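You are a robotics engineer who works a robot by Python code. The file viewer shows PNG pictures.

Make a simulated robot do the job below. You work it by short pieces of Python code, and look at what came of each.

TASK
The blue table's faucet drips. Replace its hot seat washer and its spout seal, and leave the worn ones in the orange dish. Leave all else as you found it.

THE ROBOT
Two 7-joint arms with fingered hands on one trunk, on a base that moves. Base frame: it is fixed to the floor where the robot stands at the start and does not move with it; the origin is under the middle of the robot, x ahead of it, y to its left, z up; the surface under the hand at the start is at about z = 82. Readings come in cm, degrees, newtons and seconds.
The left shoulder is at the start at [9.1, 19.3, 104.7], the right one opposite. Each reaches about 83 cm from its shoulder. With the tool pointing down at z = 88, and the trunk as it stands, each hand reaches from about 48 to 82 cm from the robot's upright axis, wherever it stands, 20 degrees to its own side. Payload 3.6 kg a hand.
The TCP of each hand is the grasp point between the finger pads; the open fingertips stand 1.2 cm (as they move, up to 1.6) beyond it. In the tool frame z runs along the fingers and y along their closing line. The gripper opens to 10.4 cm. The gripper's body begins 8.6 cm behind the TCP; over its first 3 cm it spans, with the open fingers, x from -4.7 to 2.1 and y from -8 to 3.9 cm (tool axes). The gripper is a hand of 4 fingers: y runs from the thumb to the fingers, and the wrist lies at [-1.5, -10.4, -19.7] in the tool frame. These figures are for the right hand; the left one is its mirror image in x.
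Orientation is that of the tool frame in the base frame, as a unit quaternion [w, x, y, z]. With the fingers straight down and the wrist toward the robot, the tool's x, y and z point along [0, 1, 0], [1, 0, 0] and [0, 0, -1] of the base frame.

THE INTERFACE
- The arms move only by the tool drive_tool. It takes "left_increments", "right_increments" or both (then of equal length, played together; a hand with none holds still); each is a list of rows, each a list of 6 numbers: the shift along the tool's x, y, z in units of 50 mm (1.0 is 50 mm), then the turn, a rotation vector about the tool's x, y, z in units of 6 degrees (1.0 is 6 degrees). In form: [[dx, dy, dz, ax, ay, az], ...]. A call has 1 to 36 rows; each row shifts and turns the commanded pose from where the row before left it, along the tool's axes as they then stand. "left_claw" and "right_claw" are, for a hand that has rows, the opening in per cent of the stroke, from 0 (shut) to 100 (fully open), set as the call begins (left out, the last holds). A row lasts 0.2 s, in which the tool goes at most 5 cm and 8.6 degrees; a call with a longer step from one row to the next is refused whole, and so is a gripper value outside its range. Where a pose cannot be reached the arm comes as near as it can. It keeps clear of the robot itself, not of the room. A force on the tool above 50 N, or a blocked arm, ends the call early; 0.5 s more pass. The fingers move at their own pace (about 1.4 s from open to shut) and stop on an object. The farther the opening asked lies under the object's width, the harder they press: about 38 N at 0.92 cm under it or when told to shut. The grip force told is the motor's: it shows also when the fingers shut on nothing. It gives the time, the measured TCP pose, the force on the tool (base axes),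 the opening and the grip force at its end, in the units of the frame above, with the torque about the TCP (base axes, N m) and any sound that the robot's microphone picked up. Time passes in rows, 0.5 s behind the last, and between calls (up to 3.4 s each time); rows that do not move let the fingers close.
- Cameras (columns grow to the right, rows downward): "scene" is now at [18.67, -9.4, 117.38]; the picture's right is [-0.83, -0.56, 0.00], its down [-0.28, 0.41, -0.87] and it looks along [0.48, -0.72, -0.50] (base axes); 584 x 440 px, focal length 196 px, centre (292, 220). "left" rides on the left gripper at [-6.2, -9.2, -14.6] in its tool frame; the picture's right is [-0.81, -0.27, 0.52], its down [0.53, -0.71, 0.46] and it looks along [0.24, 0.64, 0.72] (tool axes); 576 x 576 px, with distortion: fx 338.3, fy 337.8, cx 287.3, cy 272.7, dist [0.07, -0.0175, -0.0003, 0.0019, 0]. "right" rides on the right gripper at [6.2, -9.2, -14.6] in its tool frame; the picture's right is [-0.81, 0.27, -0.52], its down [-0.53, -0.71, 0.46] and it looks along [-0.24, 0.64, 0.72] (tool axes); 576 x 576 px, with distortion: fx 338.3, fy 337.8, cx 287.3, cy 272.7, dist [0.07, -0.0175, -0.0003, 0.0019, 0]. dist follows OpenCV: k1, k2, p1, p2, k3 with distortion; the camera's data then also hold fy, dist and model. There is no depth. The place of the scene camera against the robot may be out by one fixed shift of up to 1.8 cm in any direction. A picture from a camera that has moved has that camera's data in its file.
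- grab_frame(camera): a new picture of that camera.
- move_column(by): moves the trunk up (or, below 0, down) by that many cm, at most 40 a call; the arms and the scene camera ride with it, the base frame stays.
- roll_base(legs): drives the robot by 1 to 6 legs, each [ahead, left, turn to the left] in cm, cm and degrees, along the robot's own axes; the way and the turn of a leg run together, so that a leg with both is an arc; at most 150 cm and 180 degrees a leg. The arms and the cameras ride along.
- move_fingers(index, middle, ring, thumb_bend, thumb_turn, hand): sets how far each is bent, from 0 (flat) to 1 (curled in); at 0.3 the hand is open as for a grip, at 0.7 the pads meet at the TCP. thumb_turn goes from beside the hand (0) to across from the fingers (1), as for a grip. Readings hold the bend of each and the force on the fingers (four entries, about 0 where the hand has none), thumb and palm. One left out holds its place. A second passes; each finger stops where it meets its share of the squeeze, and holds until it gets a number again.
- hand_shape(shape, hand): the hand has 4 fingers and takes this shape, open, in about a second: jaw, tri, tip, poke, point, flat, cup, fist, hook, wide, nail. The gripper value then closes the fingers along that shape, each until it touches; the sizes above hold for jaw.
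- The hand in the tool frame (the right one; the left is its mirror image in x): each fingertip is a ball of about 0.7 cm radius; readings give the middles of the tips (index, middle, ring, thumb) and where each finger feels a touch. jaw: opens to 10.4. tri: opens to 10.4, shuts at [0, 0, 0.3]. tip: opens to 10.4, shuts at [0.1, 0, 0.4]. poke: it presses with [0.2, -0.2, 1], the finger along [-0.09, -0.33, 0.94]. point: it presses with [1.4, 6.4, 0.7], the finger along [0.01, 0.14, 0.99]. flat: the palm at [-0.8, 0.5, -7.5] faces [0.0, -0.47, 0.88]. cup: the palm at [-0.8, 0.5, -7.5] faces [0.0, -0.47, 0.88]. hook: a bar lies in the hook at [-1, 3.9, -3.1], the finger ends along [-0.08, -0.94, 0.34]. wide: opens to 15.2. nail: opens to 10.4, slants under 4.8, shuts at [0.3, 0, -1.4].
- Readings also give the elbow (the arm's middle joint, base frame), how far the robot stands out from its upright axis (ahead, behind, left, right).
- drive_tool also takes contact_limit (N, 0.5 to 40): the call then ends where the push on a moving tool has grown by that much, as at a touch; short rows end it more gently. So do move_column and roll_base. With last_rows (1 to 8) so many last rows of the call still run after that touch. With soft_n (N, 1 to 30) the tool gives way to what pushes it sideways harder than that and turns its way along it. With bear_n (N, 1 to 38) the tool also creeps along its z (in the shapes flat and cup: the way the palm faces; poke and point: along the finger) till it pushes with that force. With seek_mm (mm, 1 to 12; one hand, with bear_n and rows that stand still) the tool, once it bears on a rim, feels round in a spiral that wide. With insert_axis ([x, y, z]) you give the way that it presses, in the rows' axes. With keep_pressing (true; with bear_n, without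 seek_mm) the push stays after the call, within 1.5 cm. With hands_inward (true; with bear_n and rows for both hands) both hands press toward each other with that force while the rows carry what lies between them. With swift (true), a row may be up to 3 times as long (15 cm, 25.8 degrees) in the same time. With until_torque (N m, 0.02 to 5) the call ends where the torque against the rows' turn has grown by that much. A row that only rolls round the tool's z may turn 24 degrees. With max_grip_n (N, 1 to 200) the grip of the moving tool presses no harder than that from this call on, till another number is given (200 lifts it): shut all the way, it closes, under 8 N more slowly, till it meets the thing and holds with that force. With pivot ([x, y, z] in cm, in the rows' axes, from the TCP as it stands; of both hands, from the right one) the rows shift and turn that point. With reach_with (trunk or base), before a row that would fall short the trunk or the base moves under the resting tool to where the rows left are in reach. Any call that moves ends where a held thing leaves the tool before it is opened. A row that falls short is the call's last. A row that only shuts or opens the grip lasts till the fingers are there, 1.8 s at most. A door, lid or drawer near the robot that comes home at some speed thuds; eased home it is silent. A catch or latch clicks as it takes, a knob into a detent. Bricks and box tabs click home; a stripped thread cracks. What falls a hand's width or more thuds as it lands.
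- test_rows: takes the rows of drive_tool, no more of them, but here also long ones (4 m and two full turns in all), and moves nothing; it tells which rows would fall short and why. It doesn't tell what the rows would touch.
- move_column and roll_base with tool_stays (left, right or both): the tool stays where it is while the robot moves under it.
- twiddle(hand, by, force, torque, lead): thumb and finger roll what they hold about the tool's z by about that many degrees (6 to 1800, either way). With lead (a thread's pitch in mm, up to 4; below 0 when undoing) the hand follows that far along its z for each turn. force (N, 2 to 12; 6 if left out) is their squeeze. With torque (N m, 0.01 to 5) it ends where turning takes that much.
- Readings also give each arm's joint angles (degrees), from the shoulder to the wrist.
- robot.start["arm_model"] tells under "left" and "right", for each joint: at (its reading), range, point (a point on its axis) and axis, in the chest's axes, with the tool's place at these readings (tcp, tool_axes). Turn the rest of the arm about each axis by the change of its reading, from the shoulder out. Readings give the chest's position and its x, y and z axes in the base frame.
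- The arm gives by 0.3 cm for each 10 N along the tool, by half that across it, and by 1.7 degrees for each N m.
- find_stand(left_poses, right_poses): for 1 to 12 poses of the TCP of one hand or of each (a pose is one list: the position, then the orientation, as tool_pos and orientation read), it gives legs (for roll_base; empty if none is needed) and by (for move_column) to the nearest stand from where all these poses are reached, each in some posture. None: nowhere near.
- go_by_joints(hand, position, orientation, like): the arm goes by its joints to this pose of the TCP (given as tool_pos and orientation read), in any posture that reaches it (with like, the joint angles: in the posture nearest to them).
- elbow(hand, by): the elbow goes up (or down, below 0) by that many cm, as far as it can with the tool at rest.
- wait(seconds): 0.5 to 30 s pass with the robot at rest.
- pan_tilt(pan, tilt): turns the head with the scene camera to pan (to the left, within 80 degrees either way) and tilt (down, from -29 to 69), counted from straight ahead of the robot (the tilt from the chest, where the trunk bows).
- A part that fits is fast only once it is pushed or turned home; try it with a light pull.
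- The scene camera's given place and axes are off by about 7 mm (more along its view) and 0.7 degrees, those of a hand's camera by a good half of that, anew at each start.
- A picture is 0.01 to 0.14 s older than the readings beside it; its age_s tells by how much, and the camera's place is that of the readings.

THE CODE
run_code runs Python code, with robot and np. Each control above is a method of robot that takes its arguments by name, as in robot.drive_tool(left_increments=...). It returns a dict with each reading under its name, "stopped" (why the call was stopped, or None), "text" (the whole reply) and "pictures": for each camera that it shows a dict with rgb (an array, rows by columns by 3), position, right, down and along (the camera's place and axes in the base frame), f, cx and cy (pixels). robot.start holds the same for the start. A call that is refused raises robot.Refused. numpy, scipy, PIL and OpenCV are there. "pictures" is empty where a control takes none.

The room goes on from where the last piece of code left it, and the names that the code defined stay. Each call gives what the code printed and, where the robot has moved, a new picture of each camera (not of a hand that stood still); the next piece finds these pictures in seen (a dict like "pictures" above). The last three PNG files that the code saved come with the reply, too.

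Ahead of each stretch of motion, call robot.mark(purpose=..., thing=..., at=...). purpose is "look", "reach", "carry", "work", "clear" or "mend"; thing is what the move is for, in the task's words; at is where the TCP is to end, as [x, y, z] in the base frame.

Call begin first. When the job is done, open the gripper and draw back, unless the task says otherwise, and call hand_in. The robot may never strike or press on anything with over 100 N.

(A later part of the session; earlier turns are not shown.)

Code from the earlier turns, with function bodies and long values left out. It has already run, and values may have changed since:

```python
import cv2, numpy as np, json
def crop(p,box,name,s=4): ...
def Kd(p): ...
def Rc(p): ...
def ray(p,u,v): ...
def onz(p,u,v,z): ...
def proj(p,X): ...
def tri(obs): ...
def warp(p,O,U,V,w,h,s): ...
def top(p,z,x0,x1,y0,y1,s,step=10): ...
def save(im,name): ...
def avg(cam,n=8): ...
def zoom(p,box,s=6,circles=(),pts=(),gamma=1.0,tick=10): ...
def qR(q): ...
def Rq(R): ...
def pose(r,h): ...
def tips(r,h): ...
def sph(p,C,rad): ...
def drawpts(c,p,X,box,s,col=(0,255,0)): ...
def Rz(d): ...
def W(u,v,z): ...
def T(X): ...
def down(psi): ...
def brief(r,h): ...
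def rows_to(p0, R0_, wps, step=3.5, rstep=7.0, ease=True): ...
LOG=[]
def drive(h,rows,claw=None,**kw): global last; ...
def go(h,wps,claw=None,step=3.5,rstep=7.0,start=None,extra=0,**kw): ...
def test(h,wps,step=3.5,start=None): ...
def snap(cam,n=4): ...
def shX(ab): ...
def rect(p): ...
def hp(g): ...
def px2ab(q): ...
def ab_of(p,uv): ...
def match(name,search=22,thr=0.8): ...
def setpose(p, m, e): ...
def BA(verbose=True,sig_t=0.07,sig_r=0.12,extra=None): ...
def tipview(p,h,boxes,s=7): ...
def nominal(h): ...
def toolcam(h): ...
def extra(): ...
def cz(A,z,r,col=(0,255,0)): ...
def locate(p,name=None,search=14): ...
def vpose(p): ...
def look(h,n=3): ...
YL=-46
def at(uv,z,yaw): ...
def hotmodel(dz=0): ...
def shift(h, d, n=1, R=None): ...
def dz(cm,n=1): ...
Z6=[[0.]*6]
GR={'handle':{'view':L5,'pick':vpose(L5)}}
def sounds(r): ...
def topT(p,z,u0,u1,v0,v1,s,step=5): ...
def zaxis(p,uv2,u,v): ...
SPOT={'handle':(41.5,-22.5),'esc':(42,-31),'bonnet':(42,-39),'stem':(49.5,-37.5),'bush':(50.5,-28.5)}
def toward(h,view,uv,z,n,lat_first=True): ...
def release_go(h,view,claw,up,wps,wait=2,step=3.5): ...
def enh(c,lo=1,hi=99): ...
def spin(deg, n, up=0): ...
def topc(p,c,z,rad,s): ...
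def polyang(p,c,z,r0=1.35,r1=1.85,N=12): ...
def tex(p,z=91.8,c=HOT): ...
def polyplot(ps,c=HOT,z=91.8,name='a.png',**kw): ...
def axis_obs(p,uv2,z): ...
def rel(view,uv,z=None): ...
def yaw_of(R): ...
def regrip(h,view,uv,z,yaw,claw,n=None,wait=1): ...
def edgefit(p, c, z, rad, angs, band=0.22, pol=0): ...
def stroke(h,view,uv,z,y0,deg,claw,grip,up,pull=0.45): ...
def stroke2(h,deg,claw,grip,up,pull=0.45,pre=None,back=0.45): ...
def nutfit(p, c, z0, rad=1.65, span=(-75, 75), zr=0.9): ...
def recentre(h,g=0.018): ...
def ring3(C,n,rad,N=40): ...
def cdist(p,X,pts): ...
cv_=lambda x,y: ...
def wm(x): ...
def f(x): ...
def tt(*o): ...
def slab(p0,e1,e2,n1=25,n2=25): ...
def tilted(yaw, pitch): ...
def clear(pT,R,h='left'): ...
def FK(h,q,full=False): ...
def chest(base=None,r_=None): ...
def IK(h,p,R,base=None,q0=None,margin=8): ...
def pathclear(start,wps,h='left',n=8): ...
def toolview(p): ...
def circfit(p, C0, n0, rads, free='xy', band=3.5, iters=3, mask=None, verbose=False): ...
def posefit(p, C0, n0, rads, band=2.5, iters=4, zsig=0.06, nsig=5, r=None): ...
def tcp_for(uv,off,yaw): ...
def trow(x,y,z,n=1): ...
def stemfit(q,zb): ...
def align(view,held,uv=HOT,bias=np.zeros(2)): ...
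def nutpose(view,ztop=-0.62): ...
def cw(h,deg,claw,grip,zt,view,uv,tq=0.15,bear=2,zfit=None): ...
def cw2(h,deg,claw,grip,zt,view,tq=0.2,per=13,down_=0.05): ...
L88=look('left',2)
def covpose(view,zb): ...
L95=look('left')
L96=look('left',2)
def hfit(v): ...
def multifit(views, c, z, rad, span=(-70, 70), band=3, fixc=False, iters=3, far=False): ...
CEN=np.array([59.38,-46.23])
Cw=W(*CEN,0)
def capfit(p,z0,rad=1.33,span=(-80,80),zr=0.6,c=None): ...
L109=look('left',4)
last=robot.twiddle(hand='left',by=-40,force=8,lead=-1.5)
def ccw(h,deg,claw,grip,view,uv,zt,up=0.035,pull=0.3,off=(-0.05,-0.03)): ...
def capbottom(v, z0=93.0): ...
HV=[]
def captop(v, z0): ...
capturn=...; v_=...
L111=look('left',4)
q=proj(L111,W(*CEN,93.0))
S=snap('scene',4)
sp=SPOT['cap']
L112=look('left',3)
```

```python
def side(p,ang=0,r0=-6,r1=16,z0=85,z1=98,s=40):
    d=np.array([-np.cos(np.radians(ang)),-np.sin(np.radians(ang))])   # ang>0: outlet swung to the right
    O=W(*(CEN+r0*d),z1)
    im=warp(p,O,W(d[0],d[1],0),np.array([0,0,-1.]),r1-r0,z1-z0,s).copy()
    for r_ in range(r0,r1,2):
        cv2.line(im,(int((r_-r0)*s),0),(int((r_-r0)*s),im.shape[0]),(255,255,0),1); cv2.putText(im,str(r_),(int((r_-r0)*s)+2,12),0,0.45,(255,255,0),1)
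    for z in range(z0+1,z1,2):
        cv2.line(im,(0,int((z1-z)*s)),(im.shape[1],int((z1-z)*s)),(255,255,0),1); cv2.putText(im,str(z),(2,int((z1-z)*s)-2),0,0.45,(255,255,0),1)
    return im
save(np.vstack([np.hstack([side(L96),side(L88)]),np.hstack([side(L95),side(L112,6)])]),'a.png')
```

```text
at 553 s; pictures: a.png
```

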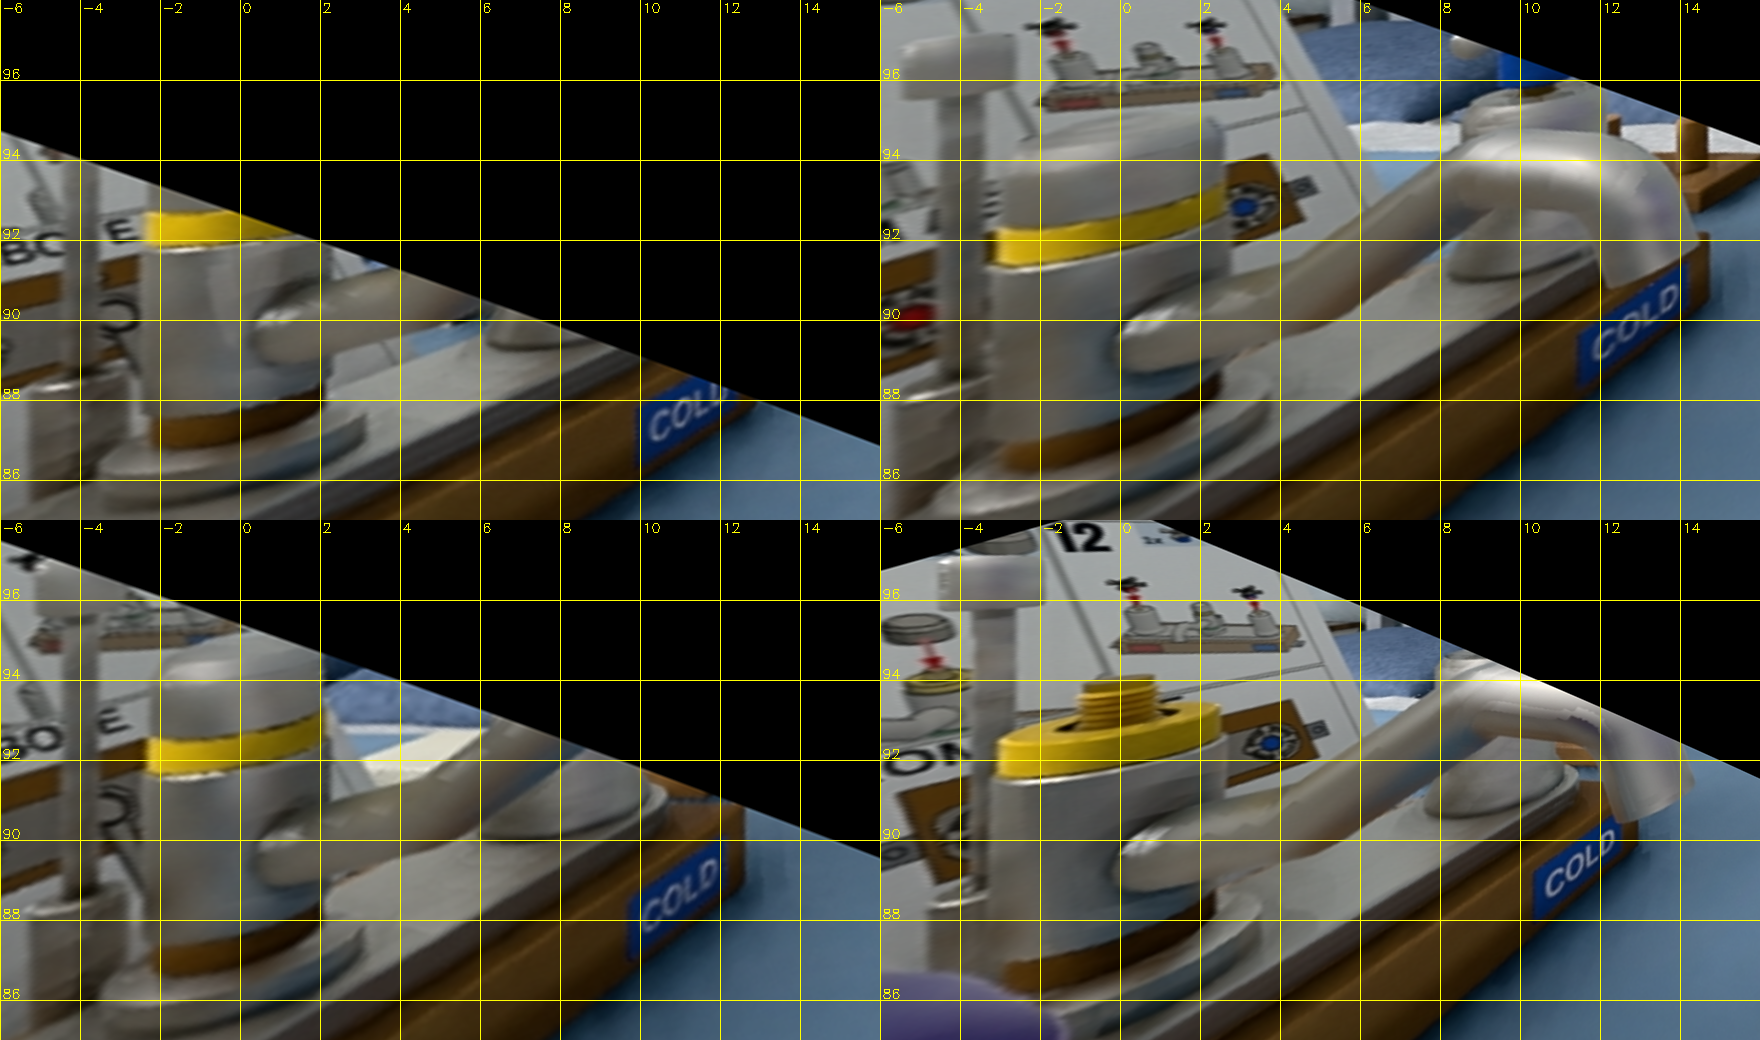

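```python
for r in LOG:
    if r.get('left_shape')=='nail':
        print(r['clock'],T(pose(r,'left')[0]).round(2),'gap',r['left_finger_gap'],'grip',r['left_grip_force'],r['left_fingertips'],r['left_bend'],r.get('left_touch'))
nv=[(n,globals()[n]) for n in list(globals()) if n.startswith('L') and n[1:].isdigit() and globals()[n]['read'].get('left_shape')=='nail']
print([(n,v['read']['left_finger_gap']) for n,v in nv])
sel=[nv[i][1] for i in np.linspace(0,len(nv)-1,6).astype(int)]
save(np.vstack([np.hstack([zoom(toolview(x),(200,250,350,420),4,gamma=0.7) for x in sel[:3]]),np.hstack([zoom(toolview(x),(200,250,350,420),4,gamma=0.7) for x in sel[3:]])]),'a.png')
```

```text
235.5 [ 76.07 -11.74  83.93] gap 3.07 grip 0.1 [[-0.19, 1.92, -1.53], [0.8, -0.39, -4.84], [2.53, -0.7, -5.64], [-0.2, -2.32, -1.62]] [0.71, 0.94, 0.96, 0.5, 1.0] None
236.8 [ 76.43 -11.72  81.84] gap 3.29 grip 0.1 [[-0.15, 2.46, -1.42], [0.88, -0.39, -4.72], [2.56, -0.66, -5.63], [-0.12, -2.45, -1.52]] [0.69, 0.93, 0.95, 0.5, 1.0] None
237.7 [ 76.41 -11.71  81.51] gap 3.29 grip 0.1 [[-0.15, 2.46, -1.42], [0.88, -0.39, -4.72], [2.56, -0.66, -5.63], [-0.12, -2.45, -1.52]] [0.69, 0.93, 0.95, 0.5, 1.0] None
238.9 [ 76.51 -11.74  81.39] gap 3.21 grip 0.0 [[-0.23, 2.26, -1.37], [0.88, -0.39, -4.72], [2.56, -0.66, -5.63], [-0.29, -2.37, -1.49]] [0.7, 0.93, 0.95, 0.5, 1.0] [[-0.62, 1.93, -0.69], None, None, None]
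240.7 [ 76.37 -11.65  81.31] gap 1.72 grip 5.0 [[-0.27, 1.49, -1.39], [0.93, -0.4, -5.48], [2.56, -0.6, -6.35], [-0.3, -1.71, -1.54]] [0.73, 0.98, 1.0, 0.5, 1.0] [[-0.31, 1.23, -1.01], None, None, [-0.32, -1.15, -1.5]]
241.4 [ 76.36 -11.65  81.93] gap 1.7 grip 5.2 [[-0.36, 1.55, -1.48], [0.9, -0.36, -5.69], [2.59, -0.46, -6.39], [-0.3, -1.71, -1.54]] [0.73, 1.0, 1.0, 0.5, 1.0] [[-0.22, 1.06, -1.24], None, None, [-0.34, -1.05, -1.49]]
245.4 [ 73.44 -11.68  91.22] gap 1.67 grip 5.0 [[-0.32, 1.62, -1.36], [0.9, -0.36, -5.69], [2.59, -0.46, -6.39], [-0.11, -1.71, -1.52]] [0.73, 1.0, 1.0, 0.5, 1.0] [[-0.14, 1.15, -1.26], None, None, [-0.22, -1.1, -1.4]]
250.1 [ 59.37 -36.03  91.67] gap 1.66 grip 4.6 [[-0.28, 1.44, -1.43], [0.9, -0.36, -5.69], [2.59, -0.46, -6.39], [-0.15, -1.67, -1.53]] [0.73, 1.0, 1.0, 0.5, 1.0] [[-0.22, 1.06, -1.23], None, None, [-0.33, -1.14, -1.39]]
250.7 [ 59.38 -35.84  90.91] gap 1.66 grip 5.7 [[-0.28, 1.44, -1.43], [0.9, -0.36, -5.69], [2.59, -0.46, -6.39], [-0.15, -1.67, -1.53]] [0.73, 1.0, 1.0, 0.5, 1.0] [[-0.15, 1.07, -1.14], None, None, [-0.2, -1.08, -1.58]]
251.8 [ 59.62 -36.14  89.83] gap 1.66 grip 4.9 [[-0.28, 1.44, -1.43], [0.9, -0.36, -5.69], [2.59, -0.46, -6.39], [-0.15, -1.67, -1.53]] [0.73, 1.0, 1.0, 0.5, 1.0] [[-0.26, 0.99, -1.22], None, None, [-0.31, -1.14, -1.41]]
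253.7 [ 59.69 -36.08  88.68] gap 1.66 grip 5.4 [[-0.28, 1.44, -1.43], [0.9, -0.36, -5.69], [2.59, -0.46, -6.39], [-0.15, -1.67, -1.53]] [0.73, 1.0, 1.0, 0.5, 1.0] [[-0.13, 0.9, -1.17], None, None, [-0.32, -1.04, -1.39]]
255.5 [ 59.79 -35.91  87.25] gap 1.68 grip 4.9 [[-0.28, 1.44, -1.43], [0.9, -0.36, -5.69], [2.59, -0.46, -6.39], [-0.15, -1.67, -1.53]] [0.73, 1.0, 1.0, 0.5, 1.0] [[-0.25, 1.04, -1.24], None, None, [-0.34, -1.08, -1.43]]
259.8 [ 50.53 -28.44  84.07] gap 3.18 grip 0.1 [[-0.19, 2.25, -1.26], [0.89, -0.4, -4.74], [2.47, -0.79, -5.47], [-0.08, -2.36, -1.49]] [0.69, 0.93, 0.95, 0.5, 1.0] None
260.6 [ 50.74 -28.43  83.09] gap 3.18 grip 0.1 [[-0.19, 2.25, -1.26], [0.89, -0.4, -4.74], [2.47, -0.79, -5.47], [-0.08, -2.36, -1.49]] [0.69, 0.93, 0.95, 0.5, 1.0] None
261.7 [ 50.74 -28.28  81.45] gap 3.18 grip 0.0 [[-0.19, 2.25, -1.26], [0.89, -0.4, -4.74], [2.47, -0.79, -5.47], [-0.08, -2.36, -1.49]] [0.69, 0.93, 0.95, 0.5, 1.0] None
262.8 [ 50.76 -28.38  81.3 ] gap 3.22 grip 0.1 [[-0.23, 2.31, -1.42], [0.89, -0.4, -4.74], [2.47, -0.79, -5.47], [-0.08, -2.36, -1.49]] [0.7, 0.93, 0.95, 0.5, 1.0] [[-0.58, 1.85, -0.71], None, None, [-0.09, -2.39, -0.74]]
263.9 [ 50.75 -28.38  81.26] gap 1.89 grip 4.8 [[-0.26, 1.5, -1.4], [0.82, -0.35, -4.92], [2.46, -0.67, -5.76], [-0.22, -1.83, -1.51]] [0.73, 0.94, 0.96, 0.5, 1.0] [[-0.38, 1.2, -1.12], None, None, [-0.27, -1.26, -1.42]]
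264.9 [ 50.67 -28.25  82.09] gap 1.67 grip 5.2 [[-0.26, 1.5, -1.4], [0.79, -0.26, -5.7], [2.48, -0.59, -6.33], [-0.32, -1.7, -1.46]] [0.73, 0.99, 1.0, 0.5, 1.0] [[-0.28, 0.94, -1.34], None, None, [-0.29, -1.12, -1.51]]
267.8 [ 59.85 -35.87  91.2 ] gap 1.65 grip 4.6 [[-0.26, 1.5, -1.4], [0.79, -0.26, -5.7], [2.52, -0.49, -6.37], [-0.32, -1.7, -1.46]] [0.73, 1.0, 1.0, 0.5, 1.0] [[-0.3, 1.0, -1.24], None, None, [-0.28, -1.07, -1.52]]
268.6 [ 59.8  -35.89  90.66] gap 1.67 grip 5.1 [[-0.26, 1.5, -1.4], [0.79, -0.26, -5.7], [2.52, -0.49, -6.37], [-0.32, -1.7, -1.46]] [0.73, 1.0, 1.0, 0.5, 1.0] [[-0.21, 0.93, -1.26], None, None, [-0.29, -1.06, -1.45]]
269.6 [ 59.7  -36.16  89.91] gap 1.7 grip 4.8 [[-0.26, 1.5, -1.4], [0.79, -0.26, -5.7], [2.52, -0.49, -6.37], [-0.22, -1.7, -1.45]] [0.73, 1.0, 1.0, 0.5, 1.0] [[-0.23, 0.93, -1.15], None, None, [-0.26, -1.16, -1.47]]
269.9 [ 59.72 -35.99  89.88] gap 1.7 grip 5.0 [[-0.26, 1.5, -1.4], [0.79, -0.26, -5.7], [2.52, -0.49, -6.37], [-0.22, -1.7, -1.45]] [0.73, 1.0, 1.0, 0.5, 1.0] [[-0.21, 0.94, -1.2], None, None, [-0.24, -1.15, -1.52]]
272.6 [ 59.71 -35.98  88.14] gap 1.75 grip 4.7 [[-0.26, 1.5, -1.4], [0.79, -0.26, -5.7], [2.52, -0.49, -6.37], [-0.22, -1.7, -1.45]] [0.73, 1.0, 1.0, 0.5, 1.0] [[-0.18, 0.98, -1.16], None, None, [-0.21, -1.13, -1.5]]
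275.9 [ 49.53 -37.42  91.12] gap 3.2 grip 0.0 [[-0.22, 2.23, -1.34], [0.77, -0.4, -4.82], [2.5, -0.67, -5.62], [-0.09, -2.36, -1.45]] [0.7, 0.93, 0.95, 0.5, 1.0] None
[('L52', 9.72), ('L53', 3.07), ('L54', 3.29), ('L55', 1.72), ('L56', 1.7), ('L57', 1.7), ('L58', 1.66), ('L59', 1.66), ('L60', 1.66), ('L61', 1.66), ('L62', 1.68), ('L63', 3.18), ('L64', 1.89), ('L65', 1.67), ('L66', 1.67), ('L67', 1.7), ('L68', 1.75)]
at 553 s; pictures: a.png
```

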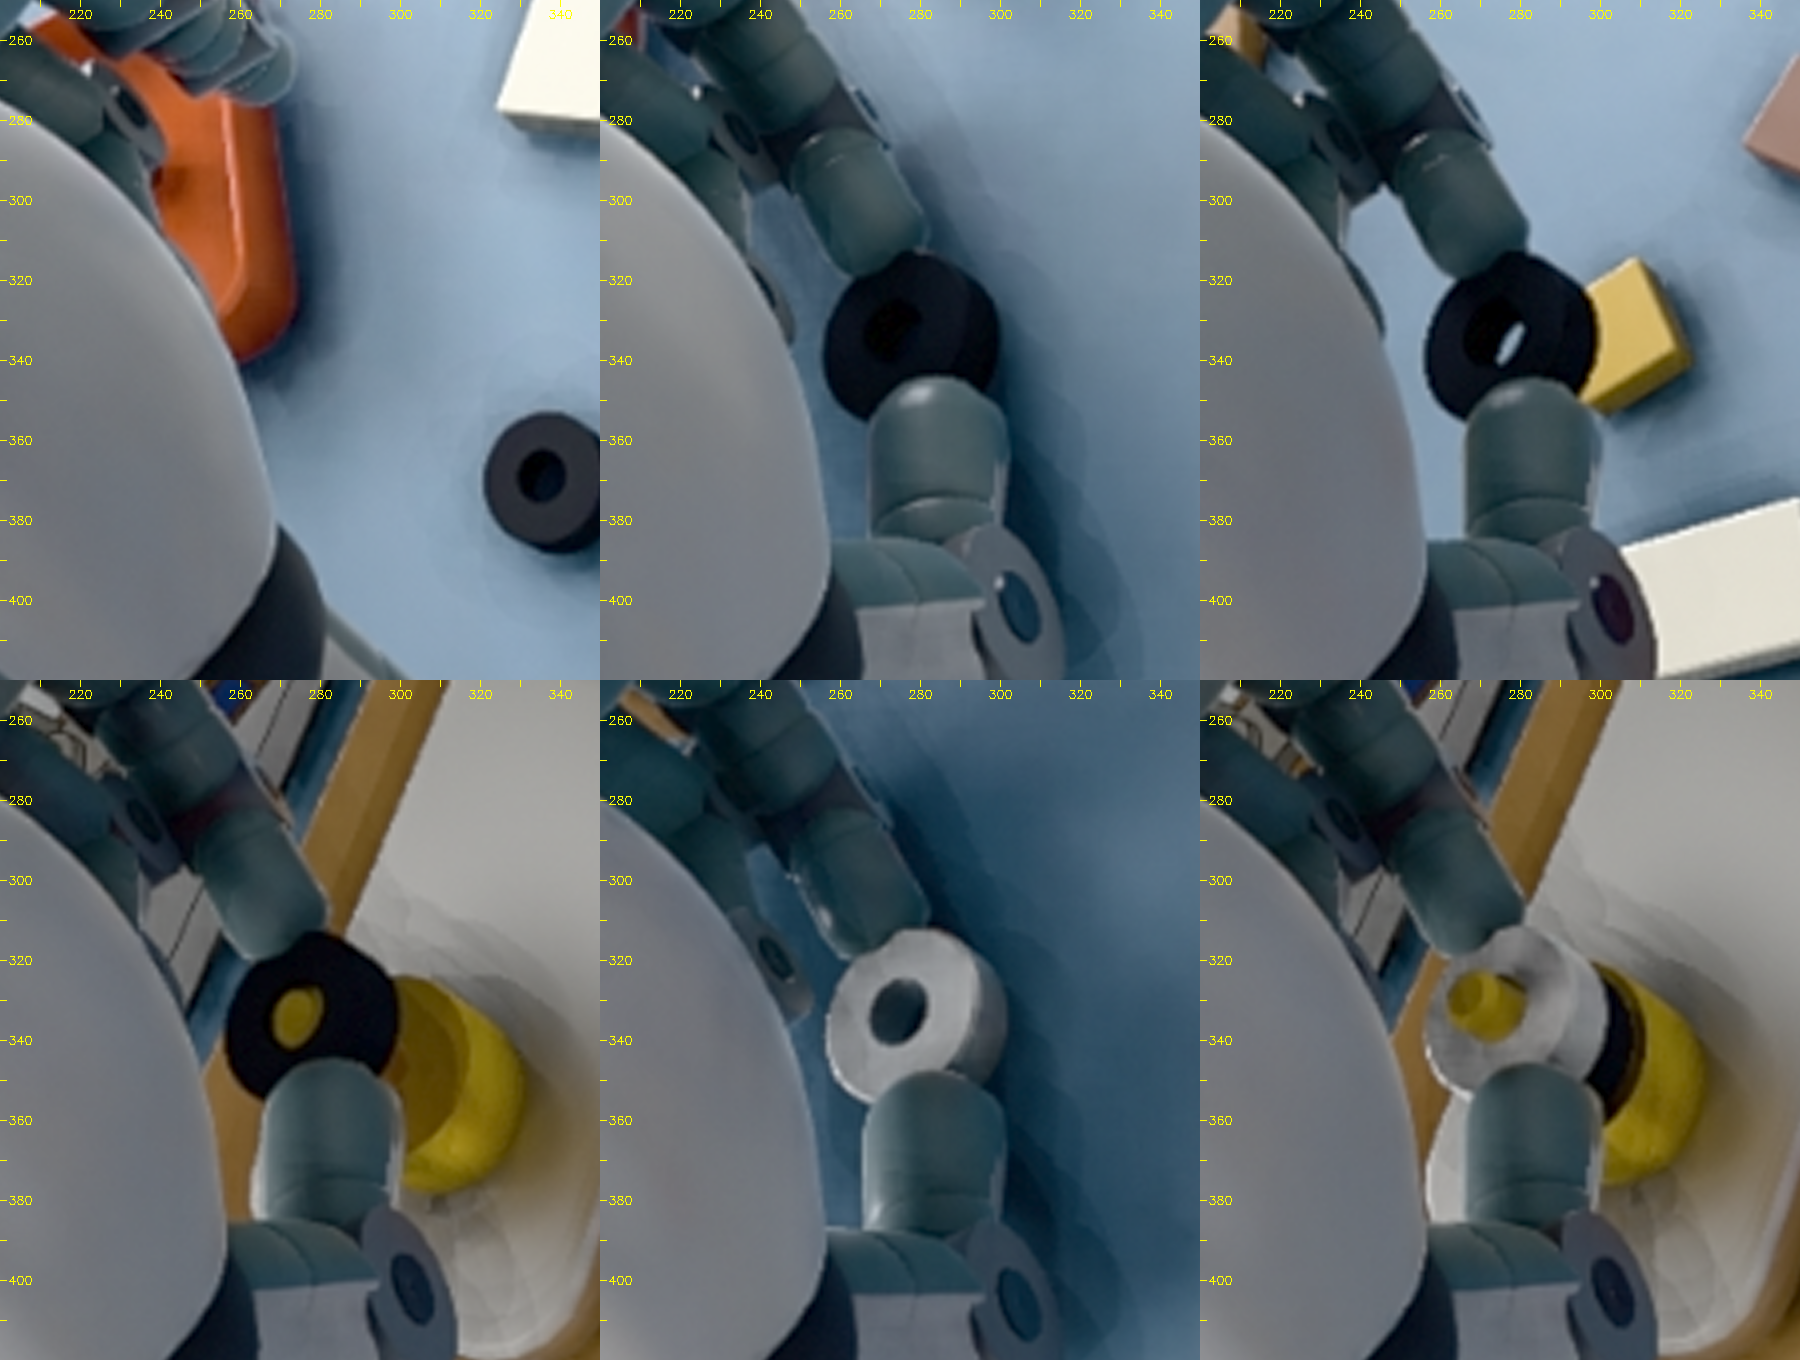

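```python
YS=48
tg=tcp_for(CEN,(-0.08,-0.03),YS)
p,R=vpose(L112)
wps=[at((48.6,-37.3),93,-20),at((51.5,-40),98.0,15),at((57,-44.5),98.3,YS),at(tg,97.3,YS),at(tg,95.6,YS)]
test('left',[(p+[0,0,3],R)]+wps+[at(tg,93.1,YS)],start=(p,R),step=5)
robot.mark(purpose="reach",thing="yellow ring of the spout",at=[float(x) for x in W(*CEN,93.1)])
release_go('left',L112,41,3.0,wps,wait=2)
L113=look('left'); print(rel(L113,CEN))
q=proj(L113,W(*CEN,93.0))
save(zoom(L113,(q[0]-70,q[1]-70,q[0]+50,q[1]+50),7,gamma=0.8,circles=[cz(Cw,93.0,1.5),cz(Cw,94.05,0.5)]),'a.png')
```

```text
every row is in reach
left fingertips at the last pose, as now bent (base frame): [[52.7, -54.1, 92.6], [50.6, -54.8, 98.9], [49.3, -53.5, 99.6], [49.7, -56.5, 92.7]]
left t 558.4 T [ 59.41 -46.03  95.44] yaw 48.3 tilt [-0.4 -0. ] F(tool) [-0.2 -0.4  0.1] tq [0. 0. 0.] gap 4.21 grip 0.2 ff [0.1, 0.0, 0.1, 0.1, 0.0, 0.0] stopped None
Lv151 n 72 med 0.09 e [ 0.06  0.06 -0.1  -0.14  0.06  0.05] vis T [ 59.43 -46.13  95.53] yaw 48.2 tilt [-0.6 -0. ]
[-0.03 -0.1   0.  ]
at 558 s; pictures: scene, left, a.png
```

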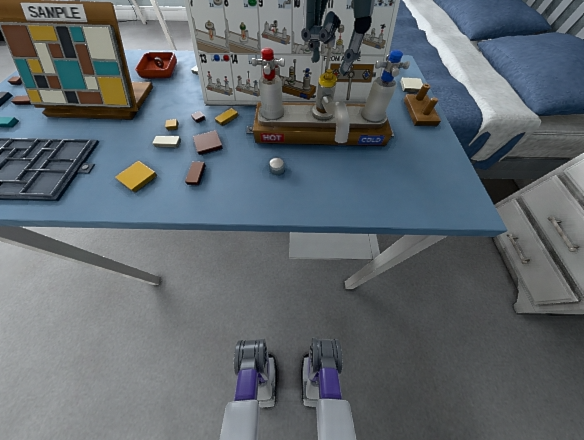

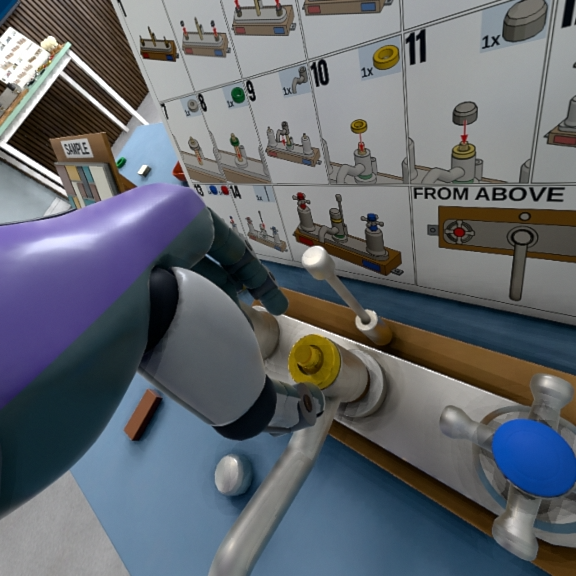

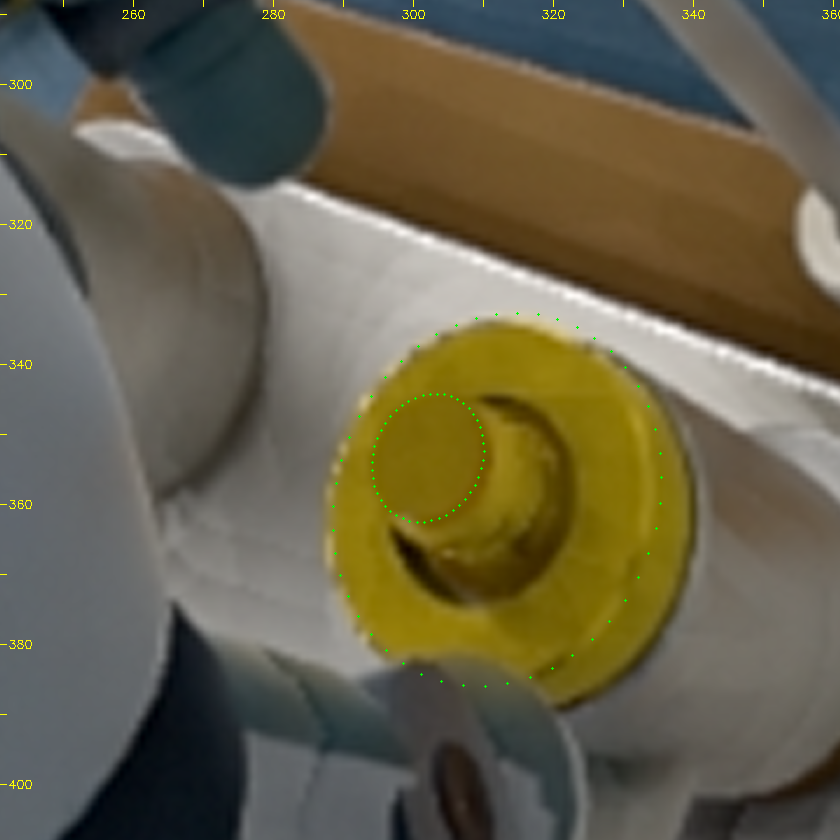

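```python
drive('left',trow(0.06,-0.08,0.9)+trow(0,0,1.5,3),contact_limit=3)
L114=look('left',2); d=rel(L114,CEN,93.0); print(d)
```

```text
left t 559.7 T [ 59.38 -46.43  93.05] yaw 48.1 tilt [-0.4 -0. ] F(tool) [-0.3  0.4 -0.5] tq [ 0.01 -0.    0.01] gap 4.21 grip 0.1 ff [0.0, 0.1, 0.1, 0.1, 0.0, 0.0] stopped None
Lv152 n 65 med 0.10 e [ 0.06 -0.05 -0.05 -0.1  -0.03 -0.  ] vis T [ 59.45 -46.37  93.02] yaw 48.1 tilt [-0.5 -0.1]
[0.14 0.06 0.02]
at 560 s; pictures: scene, left
```

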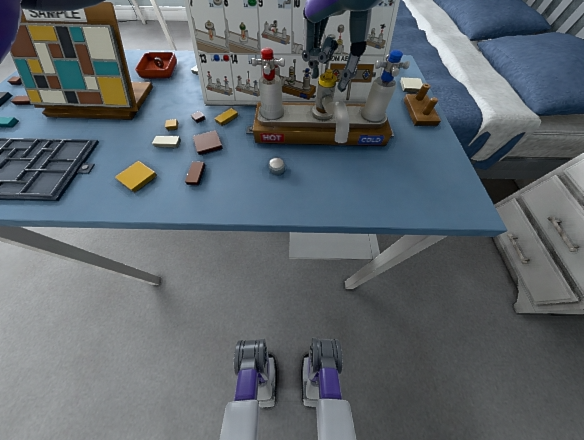

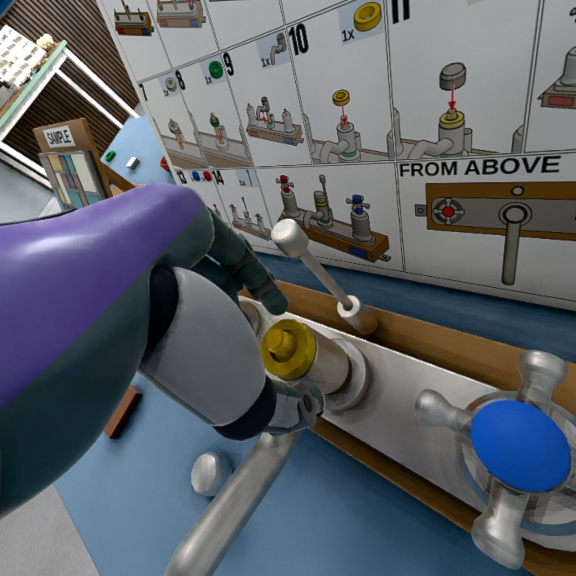

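```python
drive('left',trow(0.17,0.03,0)+Z6*4,claw=0,max_grip_n=7)
L115=look('left',3); print(rel(L115,CEN,93.0), last['left_touch'])
robot.mark(purpose="carry",thing="yellow ring of the spout",at=[float(x) for x in W(49.5,-29,83.15)])
drive('left',dz(0.9,3)+dz(1.8,3),contact_limit=4); sounds(last)
L116=look('left',3); GR['ring']={'view':L115,'held':L116}
save(np.hstack([zoom(toolview(x),(240,290,370,420),6,gamma=0.8) for x in (L115,L116)]),'b.png')
```

```text
left t 561.2 T [ 59.48 -46.26  93.06] yaw 48.1 tilt [-0.5 -0.1] F(tool) [-0.3  0.5 -0.3] tq [ 0.01 -0.02  0.  ] gap 2.56 grip 7.4 ff [6.6, 0.0, 0.1, 0.0, 5.9, 0.1] stopped None
Lv153 n 64 med 0.10 e [ 0.03 -0.05  0.01 -0.09  0.05  0.17] vis T [ 59.36 -46.15  93.12] yaw 48.2 tilt [-0.5 -0. ]
[-0.07 -0.04  0.12] [[-0.05, 1.27, 0.44], None, None, [0.0, -1.63, 0.3]]
left t 562.8 T [ 59.27 -46.04  95.79] yaw 48.1 tilt [-0.5 -0.1] F(tool) [-0.4 -0.3 -0.5] tq [ 0.01 -0.    0.02] gap 2.33 grip 7.6 ff [6.4, 0.0, 0.0, 0.0, 6.3, 0.0] stopped None
Lv154 n 75 med 0.09 e [ 0.01 -0.05 -0.01 -0.19 -0.02  0.11] vis T [ 59.3  -46.08  95.83] yaw 48.2 tilt [-0.5 -0.1]
at 563 s; pictures: scene, left, b.png
```

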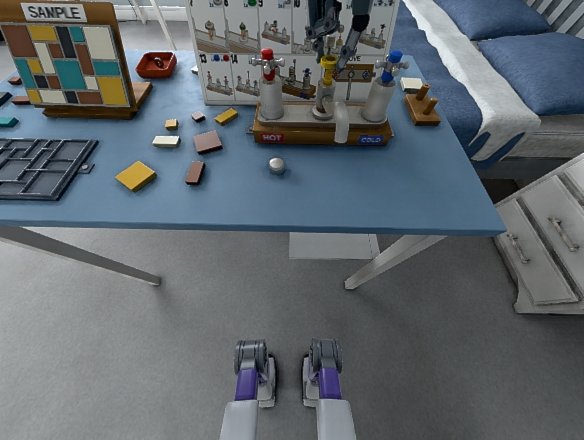

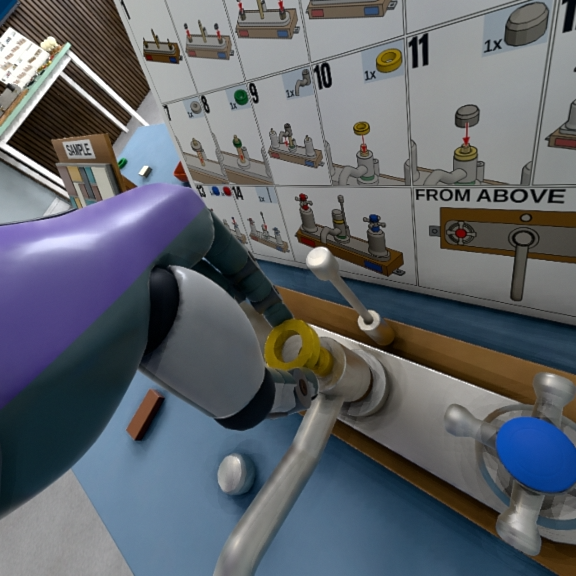

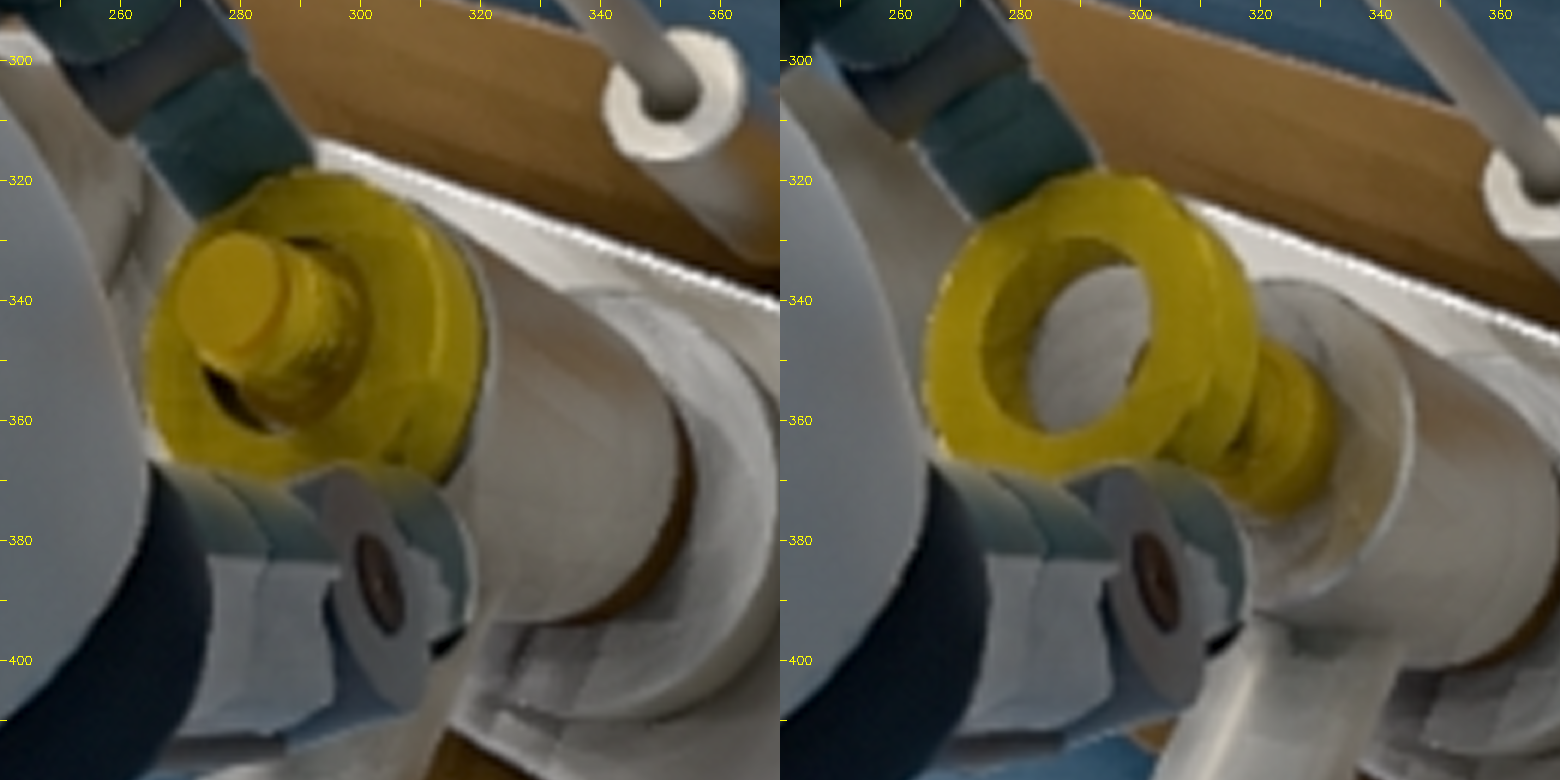

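```python
SPOT['ring']=(49.5,-29.0); sp=SPOT['ring']
go('left',[at((58.8,-45.9),97.8,YS),at((53,-41.5),98.2,40),at((49.8,-32),94,28),at(sp,88,22),at(sp,84.0,22)],start=vpose(L116))
drive('left',trow(0,0,1.2,5),contact_limit=2); sounds(last)
L117=look('left',3); GR['ring']['put']=L117
save(np.hstack([zoom(toolview(x),(240,290,370,420),6,gamma=0.8) for x in (L116,L117)]),'b.png')
```

```text
left t 565.5 T [ 49.33 -29.09  84.03] yaw 22.2 tilt [0.1 0.1] F(tool) [-0.3  0.7  0.9] tq [-0.    0.01 -0.02] gap 2.42 grip 7.0 ff [6.6, 0.0, 0.0, 0.0, 6.6, 0.0] stopped None
left t 567.1 T [ 49.55 -29.04  83.16] yaw 22.2 tilt [0.1 0.1] F(tool) [ 0.6  0.  -1.7] tq [-0.04  0.01  0.02] gap 2.32 grip 6.8 ff [7.8, 0.0, 0.1, 0.0, 6.6, 0.0] stopped stopped in row 5 (left hand): the force on the tool changed by as much as was asked; the commanded pose now lies on the row's line, as far along as the tool got
Lv155 n 10 med 0.07 e [ 0.07 -0.04  0.06 -0.    0.13  0.07] vis T [ 49.52 -29.07  83.26] yaw 22.2 tilt [0.1 0. ]
at 567 s; pictures: scene, left, b.png
```

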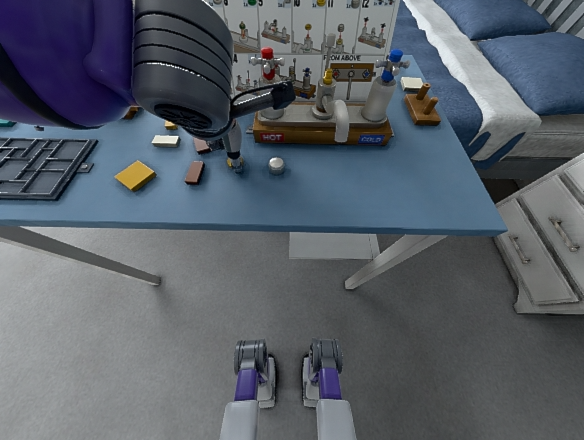

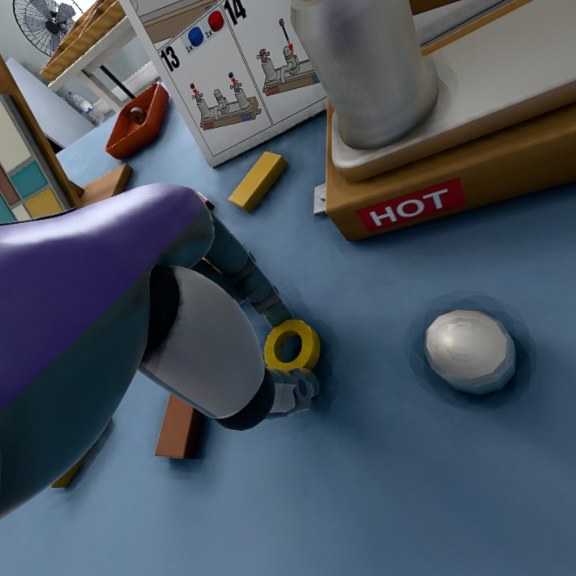

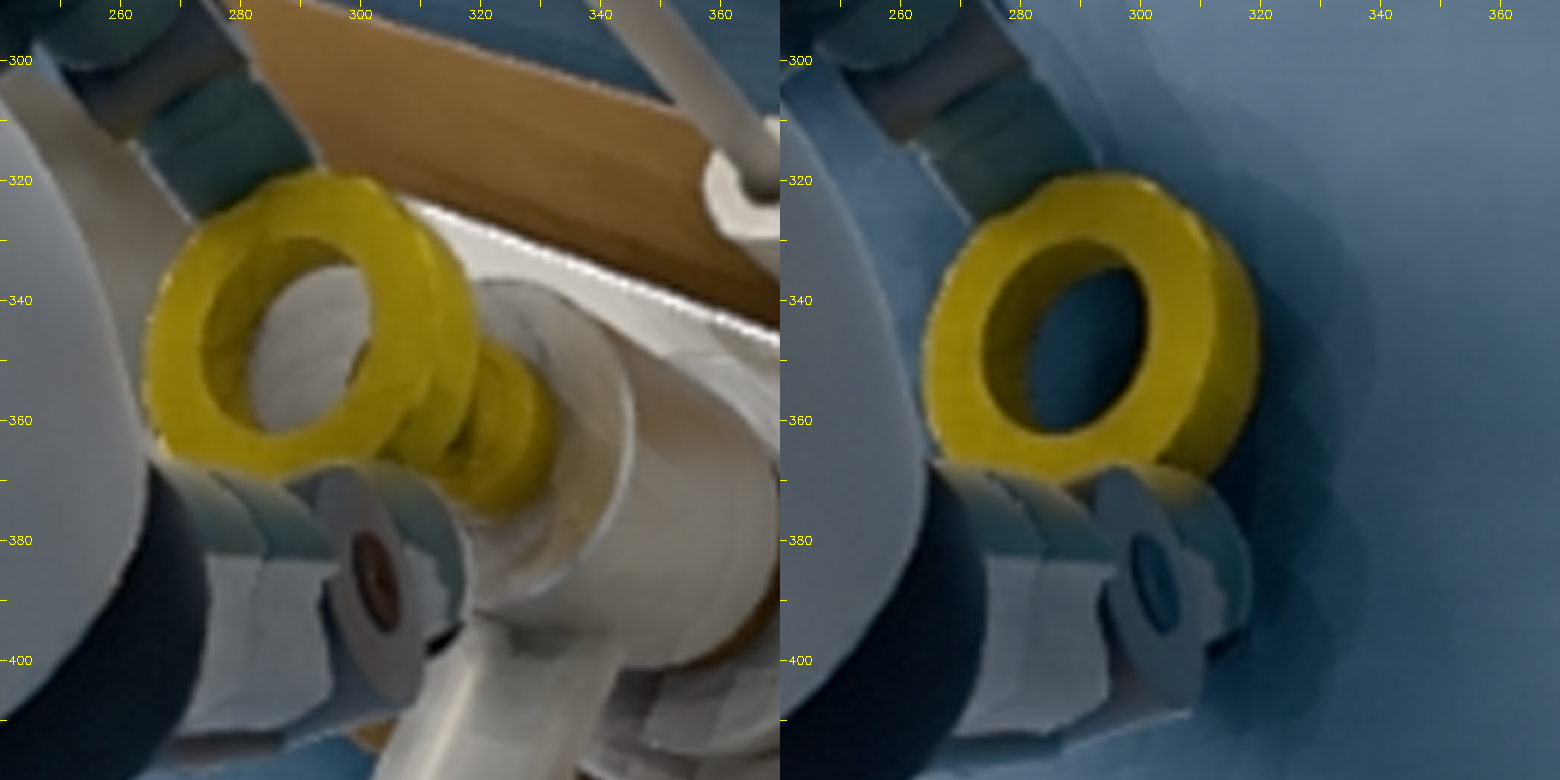

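```python
def spout_axis(ang,dz_=0):
    d=np.array([-np.cos(np.radians(ang)),-np.sin(np.radians(ang))])
    prof=np.array([(1.6,89.87),(4.4,90.5),(9,93.8),(12,93.6),(13.3,91.4)])
    s=np.linspace(0,4,41); r_=np.interp(s,range(5),prof[:,0]); z=np.interp(s,range(5),prof[:,1])
    return np.array([W(*(CEN+a*d),b+dz_) for a,b in zip(r_,z)])
ims=[]
for x in (L113,L116,L111):
    im=zoom(x,(176,276,576,576),2,gamma=0.9)
    for a,col in ((4,(255,0,0)),(7,(0,255,0)),(10,(0,0,255))): drawpts(im,x,spout_axis(a),(176,276),2,col)
    ims.append(im)
save(np.hstack(ims),'a.png')
brief(last,'right')
```

```text
right t 567.1 T [ 42.08 -82.87 106.5 ] yaw 0.6 tilt [0. 0.] F(tool) [ 0.6 -0.1 -0.6] tq [-0.01 -0.02  0.03] gap 10.36 grip 0.1 ff [0.0, 0.1, 0.1, 0.0, 0.0, 0.1] stopped stopped in row 5 (left hand): the force on the tool changed by as much as was asked; the commanded pose now lies on the row's line, as far along as the tool got
at 567 s; pictures: none, as the robot has not moved
```

```python
save(np.hstack(ims[:2]),'a.png'); save(ims[2],'b.png')
```

```text
at 567 s; pictures: a.png, b.png
```

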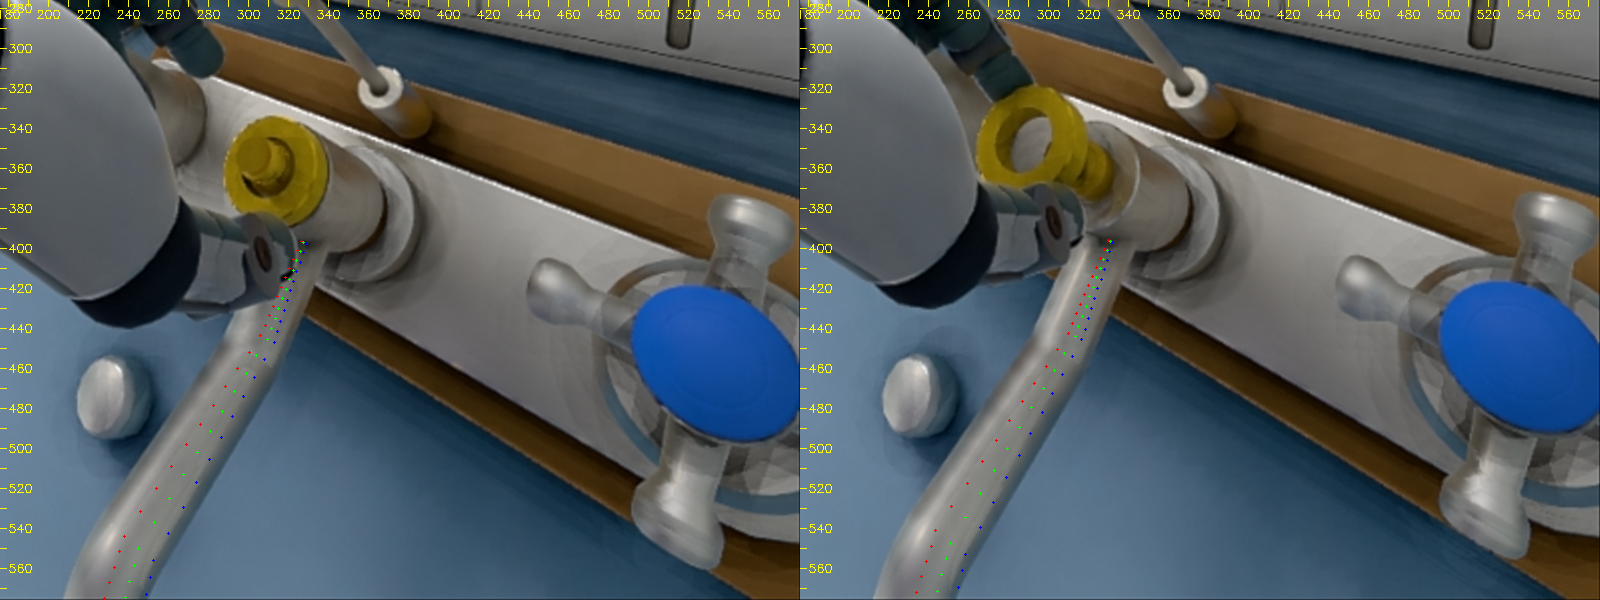

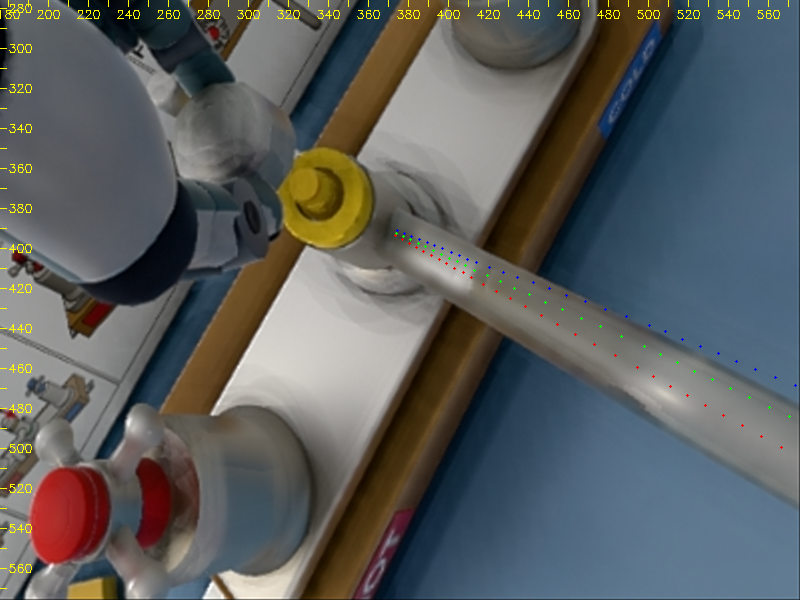

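```python
def both(lrows,rrows,lclaw=None,rclaw=None,**kw):
    global last
    n=max(len(lrows),len(rrows)); a=dict(left_increments=lrows+Z6*(n-len(lrows)),right_increments=rrows+Z6*(n-len(rrows)))
    if lclaw is not None: a['left_claw']=float(lclaw)
    if rclaw is not None: a['right_claw']=float(rclaw)
    last=robot.drive_tool(**a,**kw); LOG.append({k:v for k,v in last.items() if k!='pictures'}); brief(last,'left'); brief(last,'right'); sounds(last); return last
SW=4.5
def root(r_,ang=SW): return CEN+r_*np.array([-np.cos(np.radians(ang)),-np.sin(np.radians(ang))])
pr,Rr=pose(last,'right')
wr=[at((51,-58),103,50)]
wr2=[at(root(4.0),99.5,90+SW),at(root(4.0),94.5,90+SW)]
test('right',wr+wr2+[at(root(4.0),90.7,90+SW),at(root(4.0),99,90+SW),at((38,-70),101,60)],step=5)
print(IK('right',*at(root(4.0),90.7,90+SW)),IK('right',*at((38,-70),101,60)))
```

```text
every row is in reach
right fingertips at the last pose, as now bent (base frame): [[29.4, -70.4, 100.6], [30.8, -71.4, 100.5], [32.1, -72.5, 100.9], [22.5, -79.8, 100.7]]
(array([-47., 139.,  90.,  87., 123., -69., -52.]), 1.22, array([ 35., -77., 107.])) (array([ 30.,  88.,  40., 117., 123., -88., -24.]), 0.0, array([ 12., -90., 105.]))
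at 567 s; pictures: scene
```

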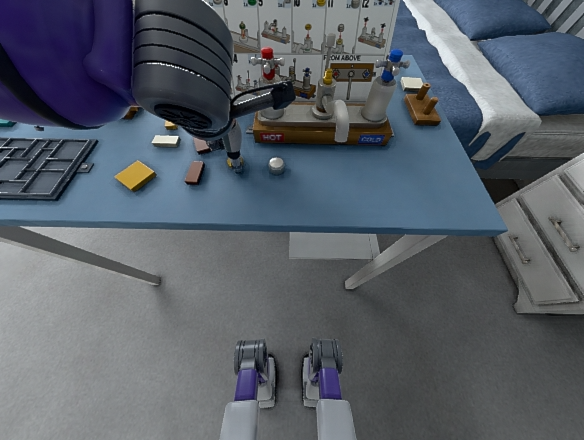

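```python
robot.mark(purpose="reach",thing="spout",at=[float(x) for x in W(*root(4.0),90.7)])
last=robot.hand_shape(shape='tri',hand='right')
p,R=vpose(L117)
lr=Z6*2+dz(1)+dz(2)+rows_to(p+[0,0,3],R,[at((48,-25),98,30)],3.5)
rr=rows_to(pr,Rr,[at((52,-53),102,55)],3.5)
both(lr,rr,lclaw=41,rclaw=34)
R10=look('right',4); L118=look('left',3)
print(last['right_fingertips'],last['right_joint angles'])
```

```text
left t 570.6 T [ 47.84 -24.98  97.77] yaw 29.5 tilt [ 0.1 -0. ] F(tool) [-0.1 -0.5 -0. ] tq [ 0.01  0.   -0.  ] gap 4.28 grip 0.1 ff [0.1, 0.0, 0.1, 0.0, 0.1, 0.0] stopped None
right t 570.6 T [ 52.19 -52.95 101.76] yaw 55.1 tilt [ 0.1 -0.1] F(tool) [-0.   0.1 -0. ] tq [-0.    0.03  0.04] gap 3.39 grip 0.0 ff [0.1, 0.1, 0.0, 0.0, 0.0, 0.0] stopped None
Rv156 n 71 med 0.07 e [-0.07  0.04 -0.02  0.02  0.02  0.09] vis T [ 52.23 -52.94 101.7 ] yaw 54.9 tilt [ 0.1 -0.2]
Lv157 n 23 med 0.09 e [ 0.04  0.    0.06 -0.05  0.07  0.08] vis T [ 47.9  -24.99  97.76] yaw 29.5 tilt [0.1 0. ]
[[0.9, 2.51, 0.47], [-0.95, 2.54, 0.47], [-2.58, -0.74, -5.49], [-0.01, -2.49, 0.38]] [-3.4, 131.2, 53.8, 103.0, 129.5, -52.8, -13.9]
at 571 s; pictures: scene, right, left
```

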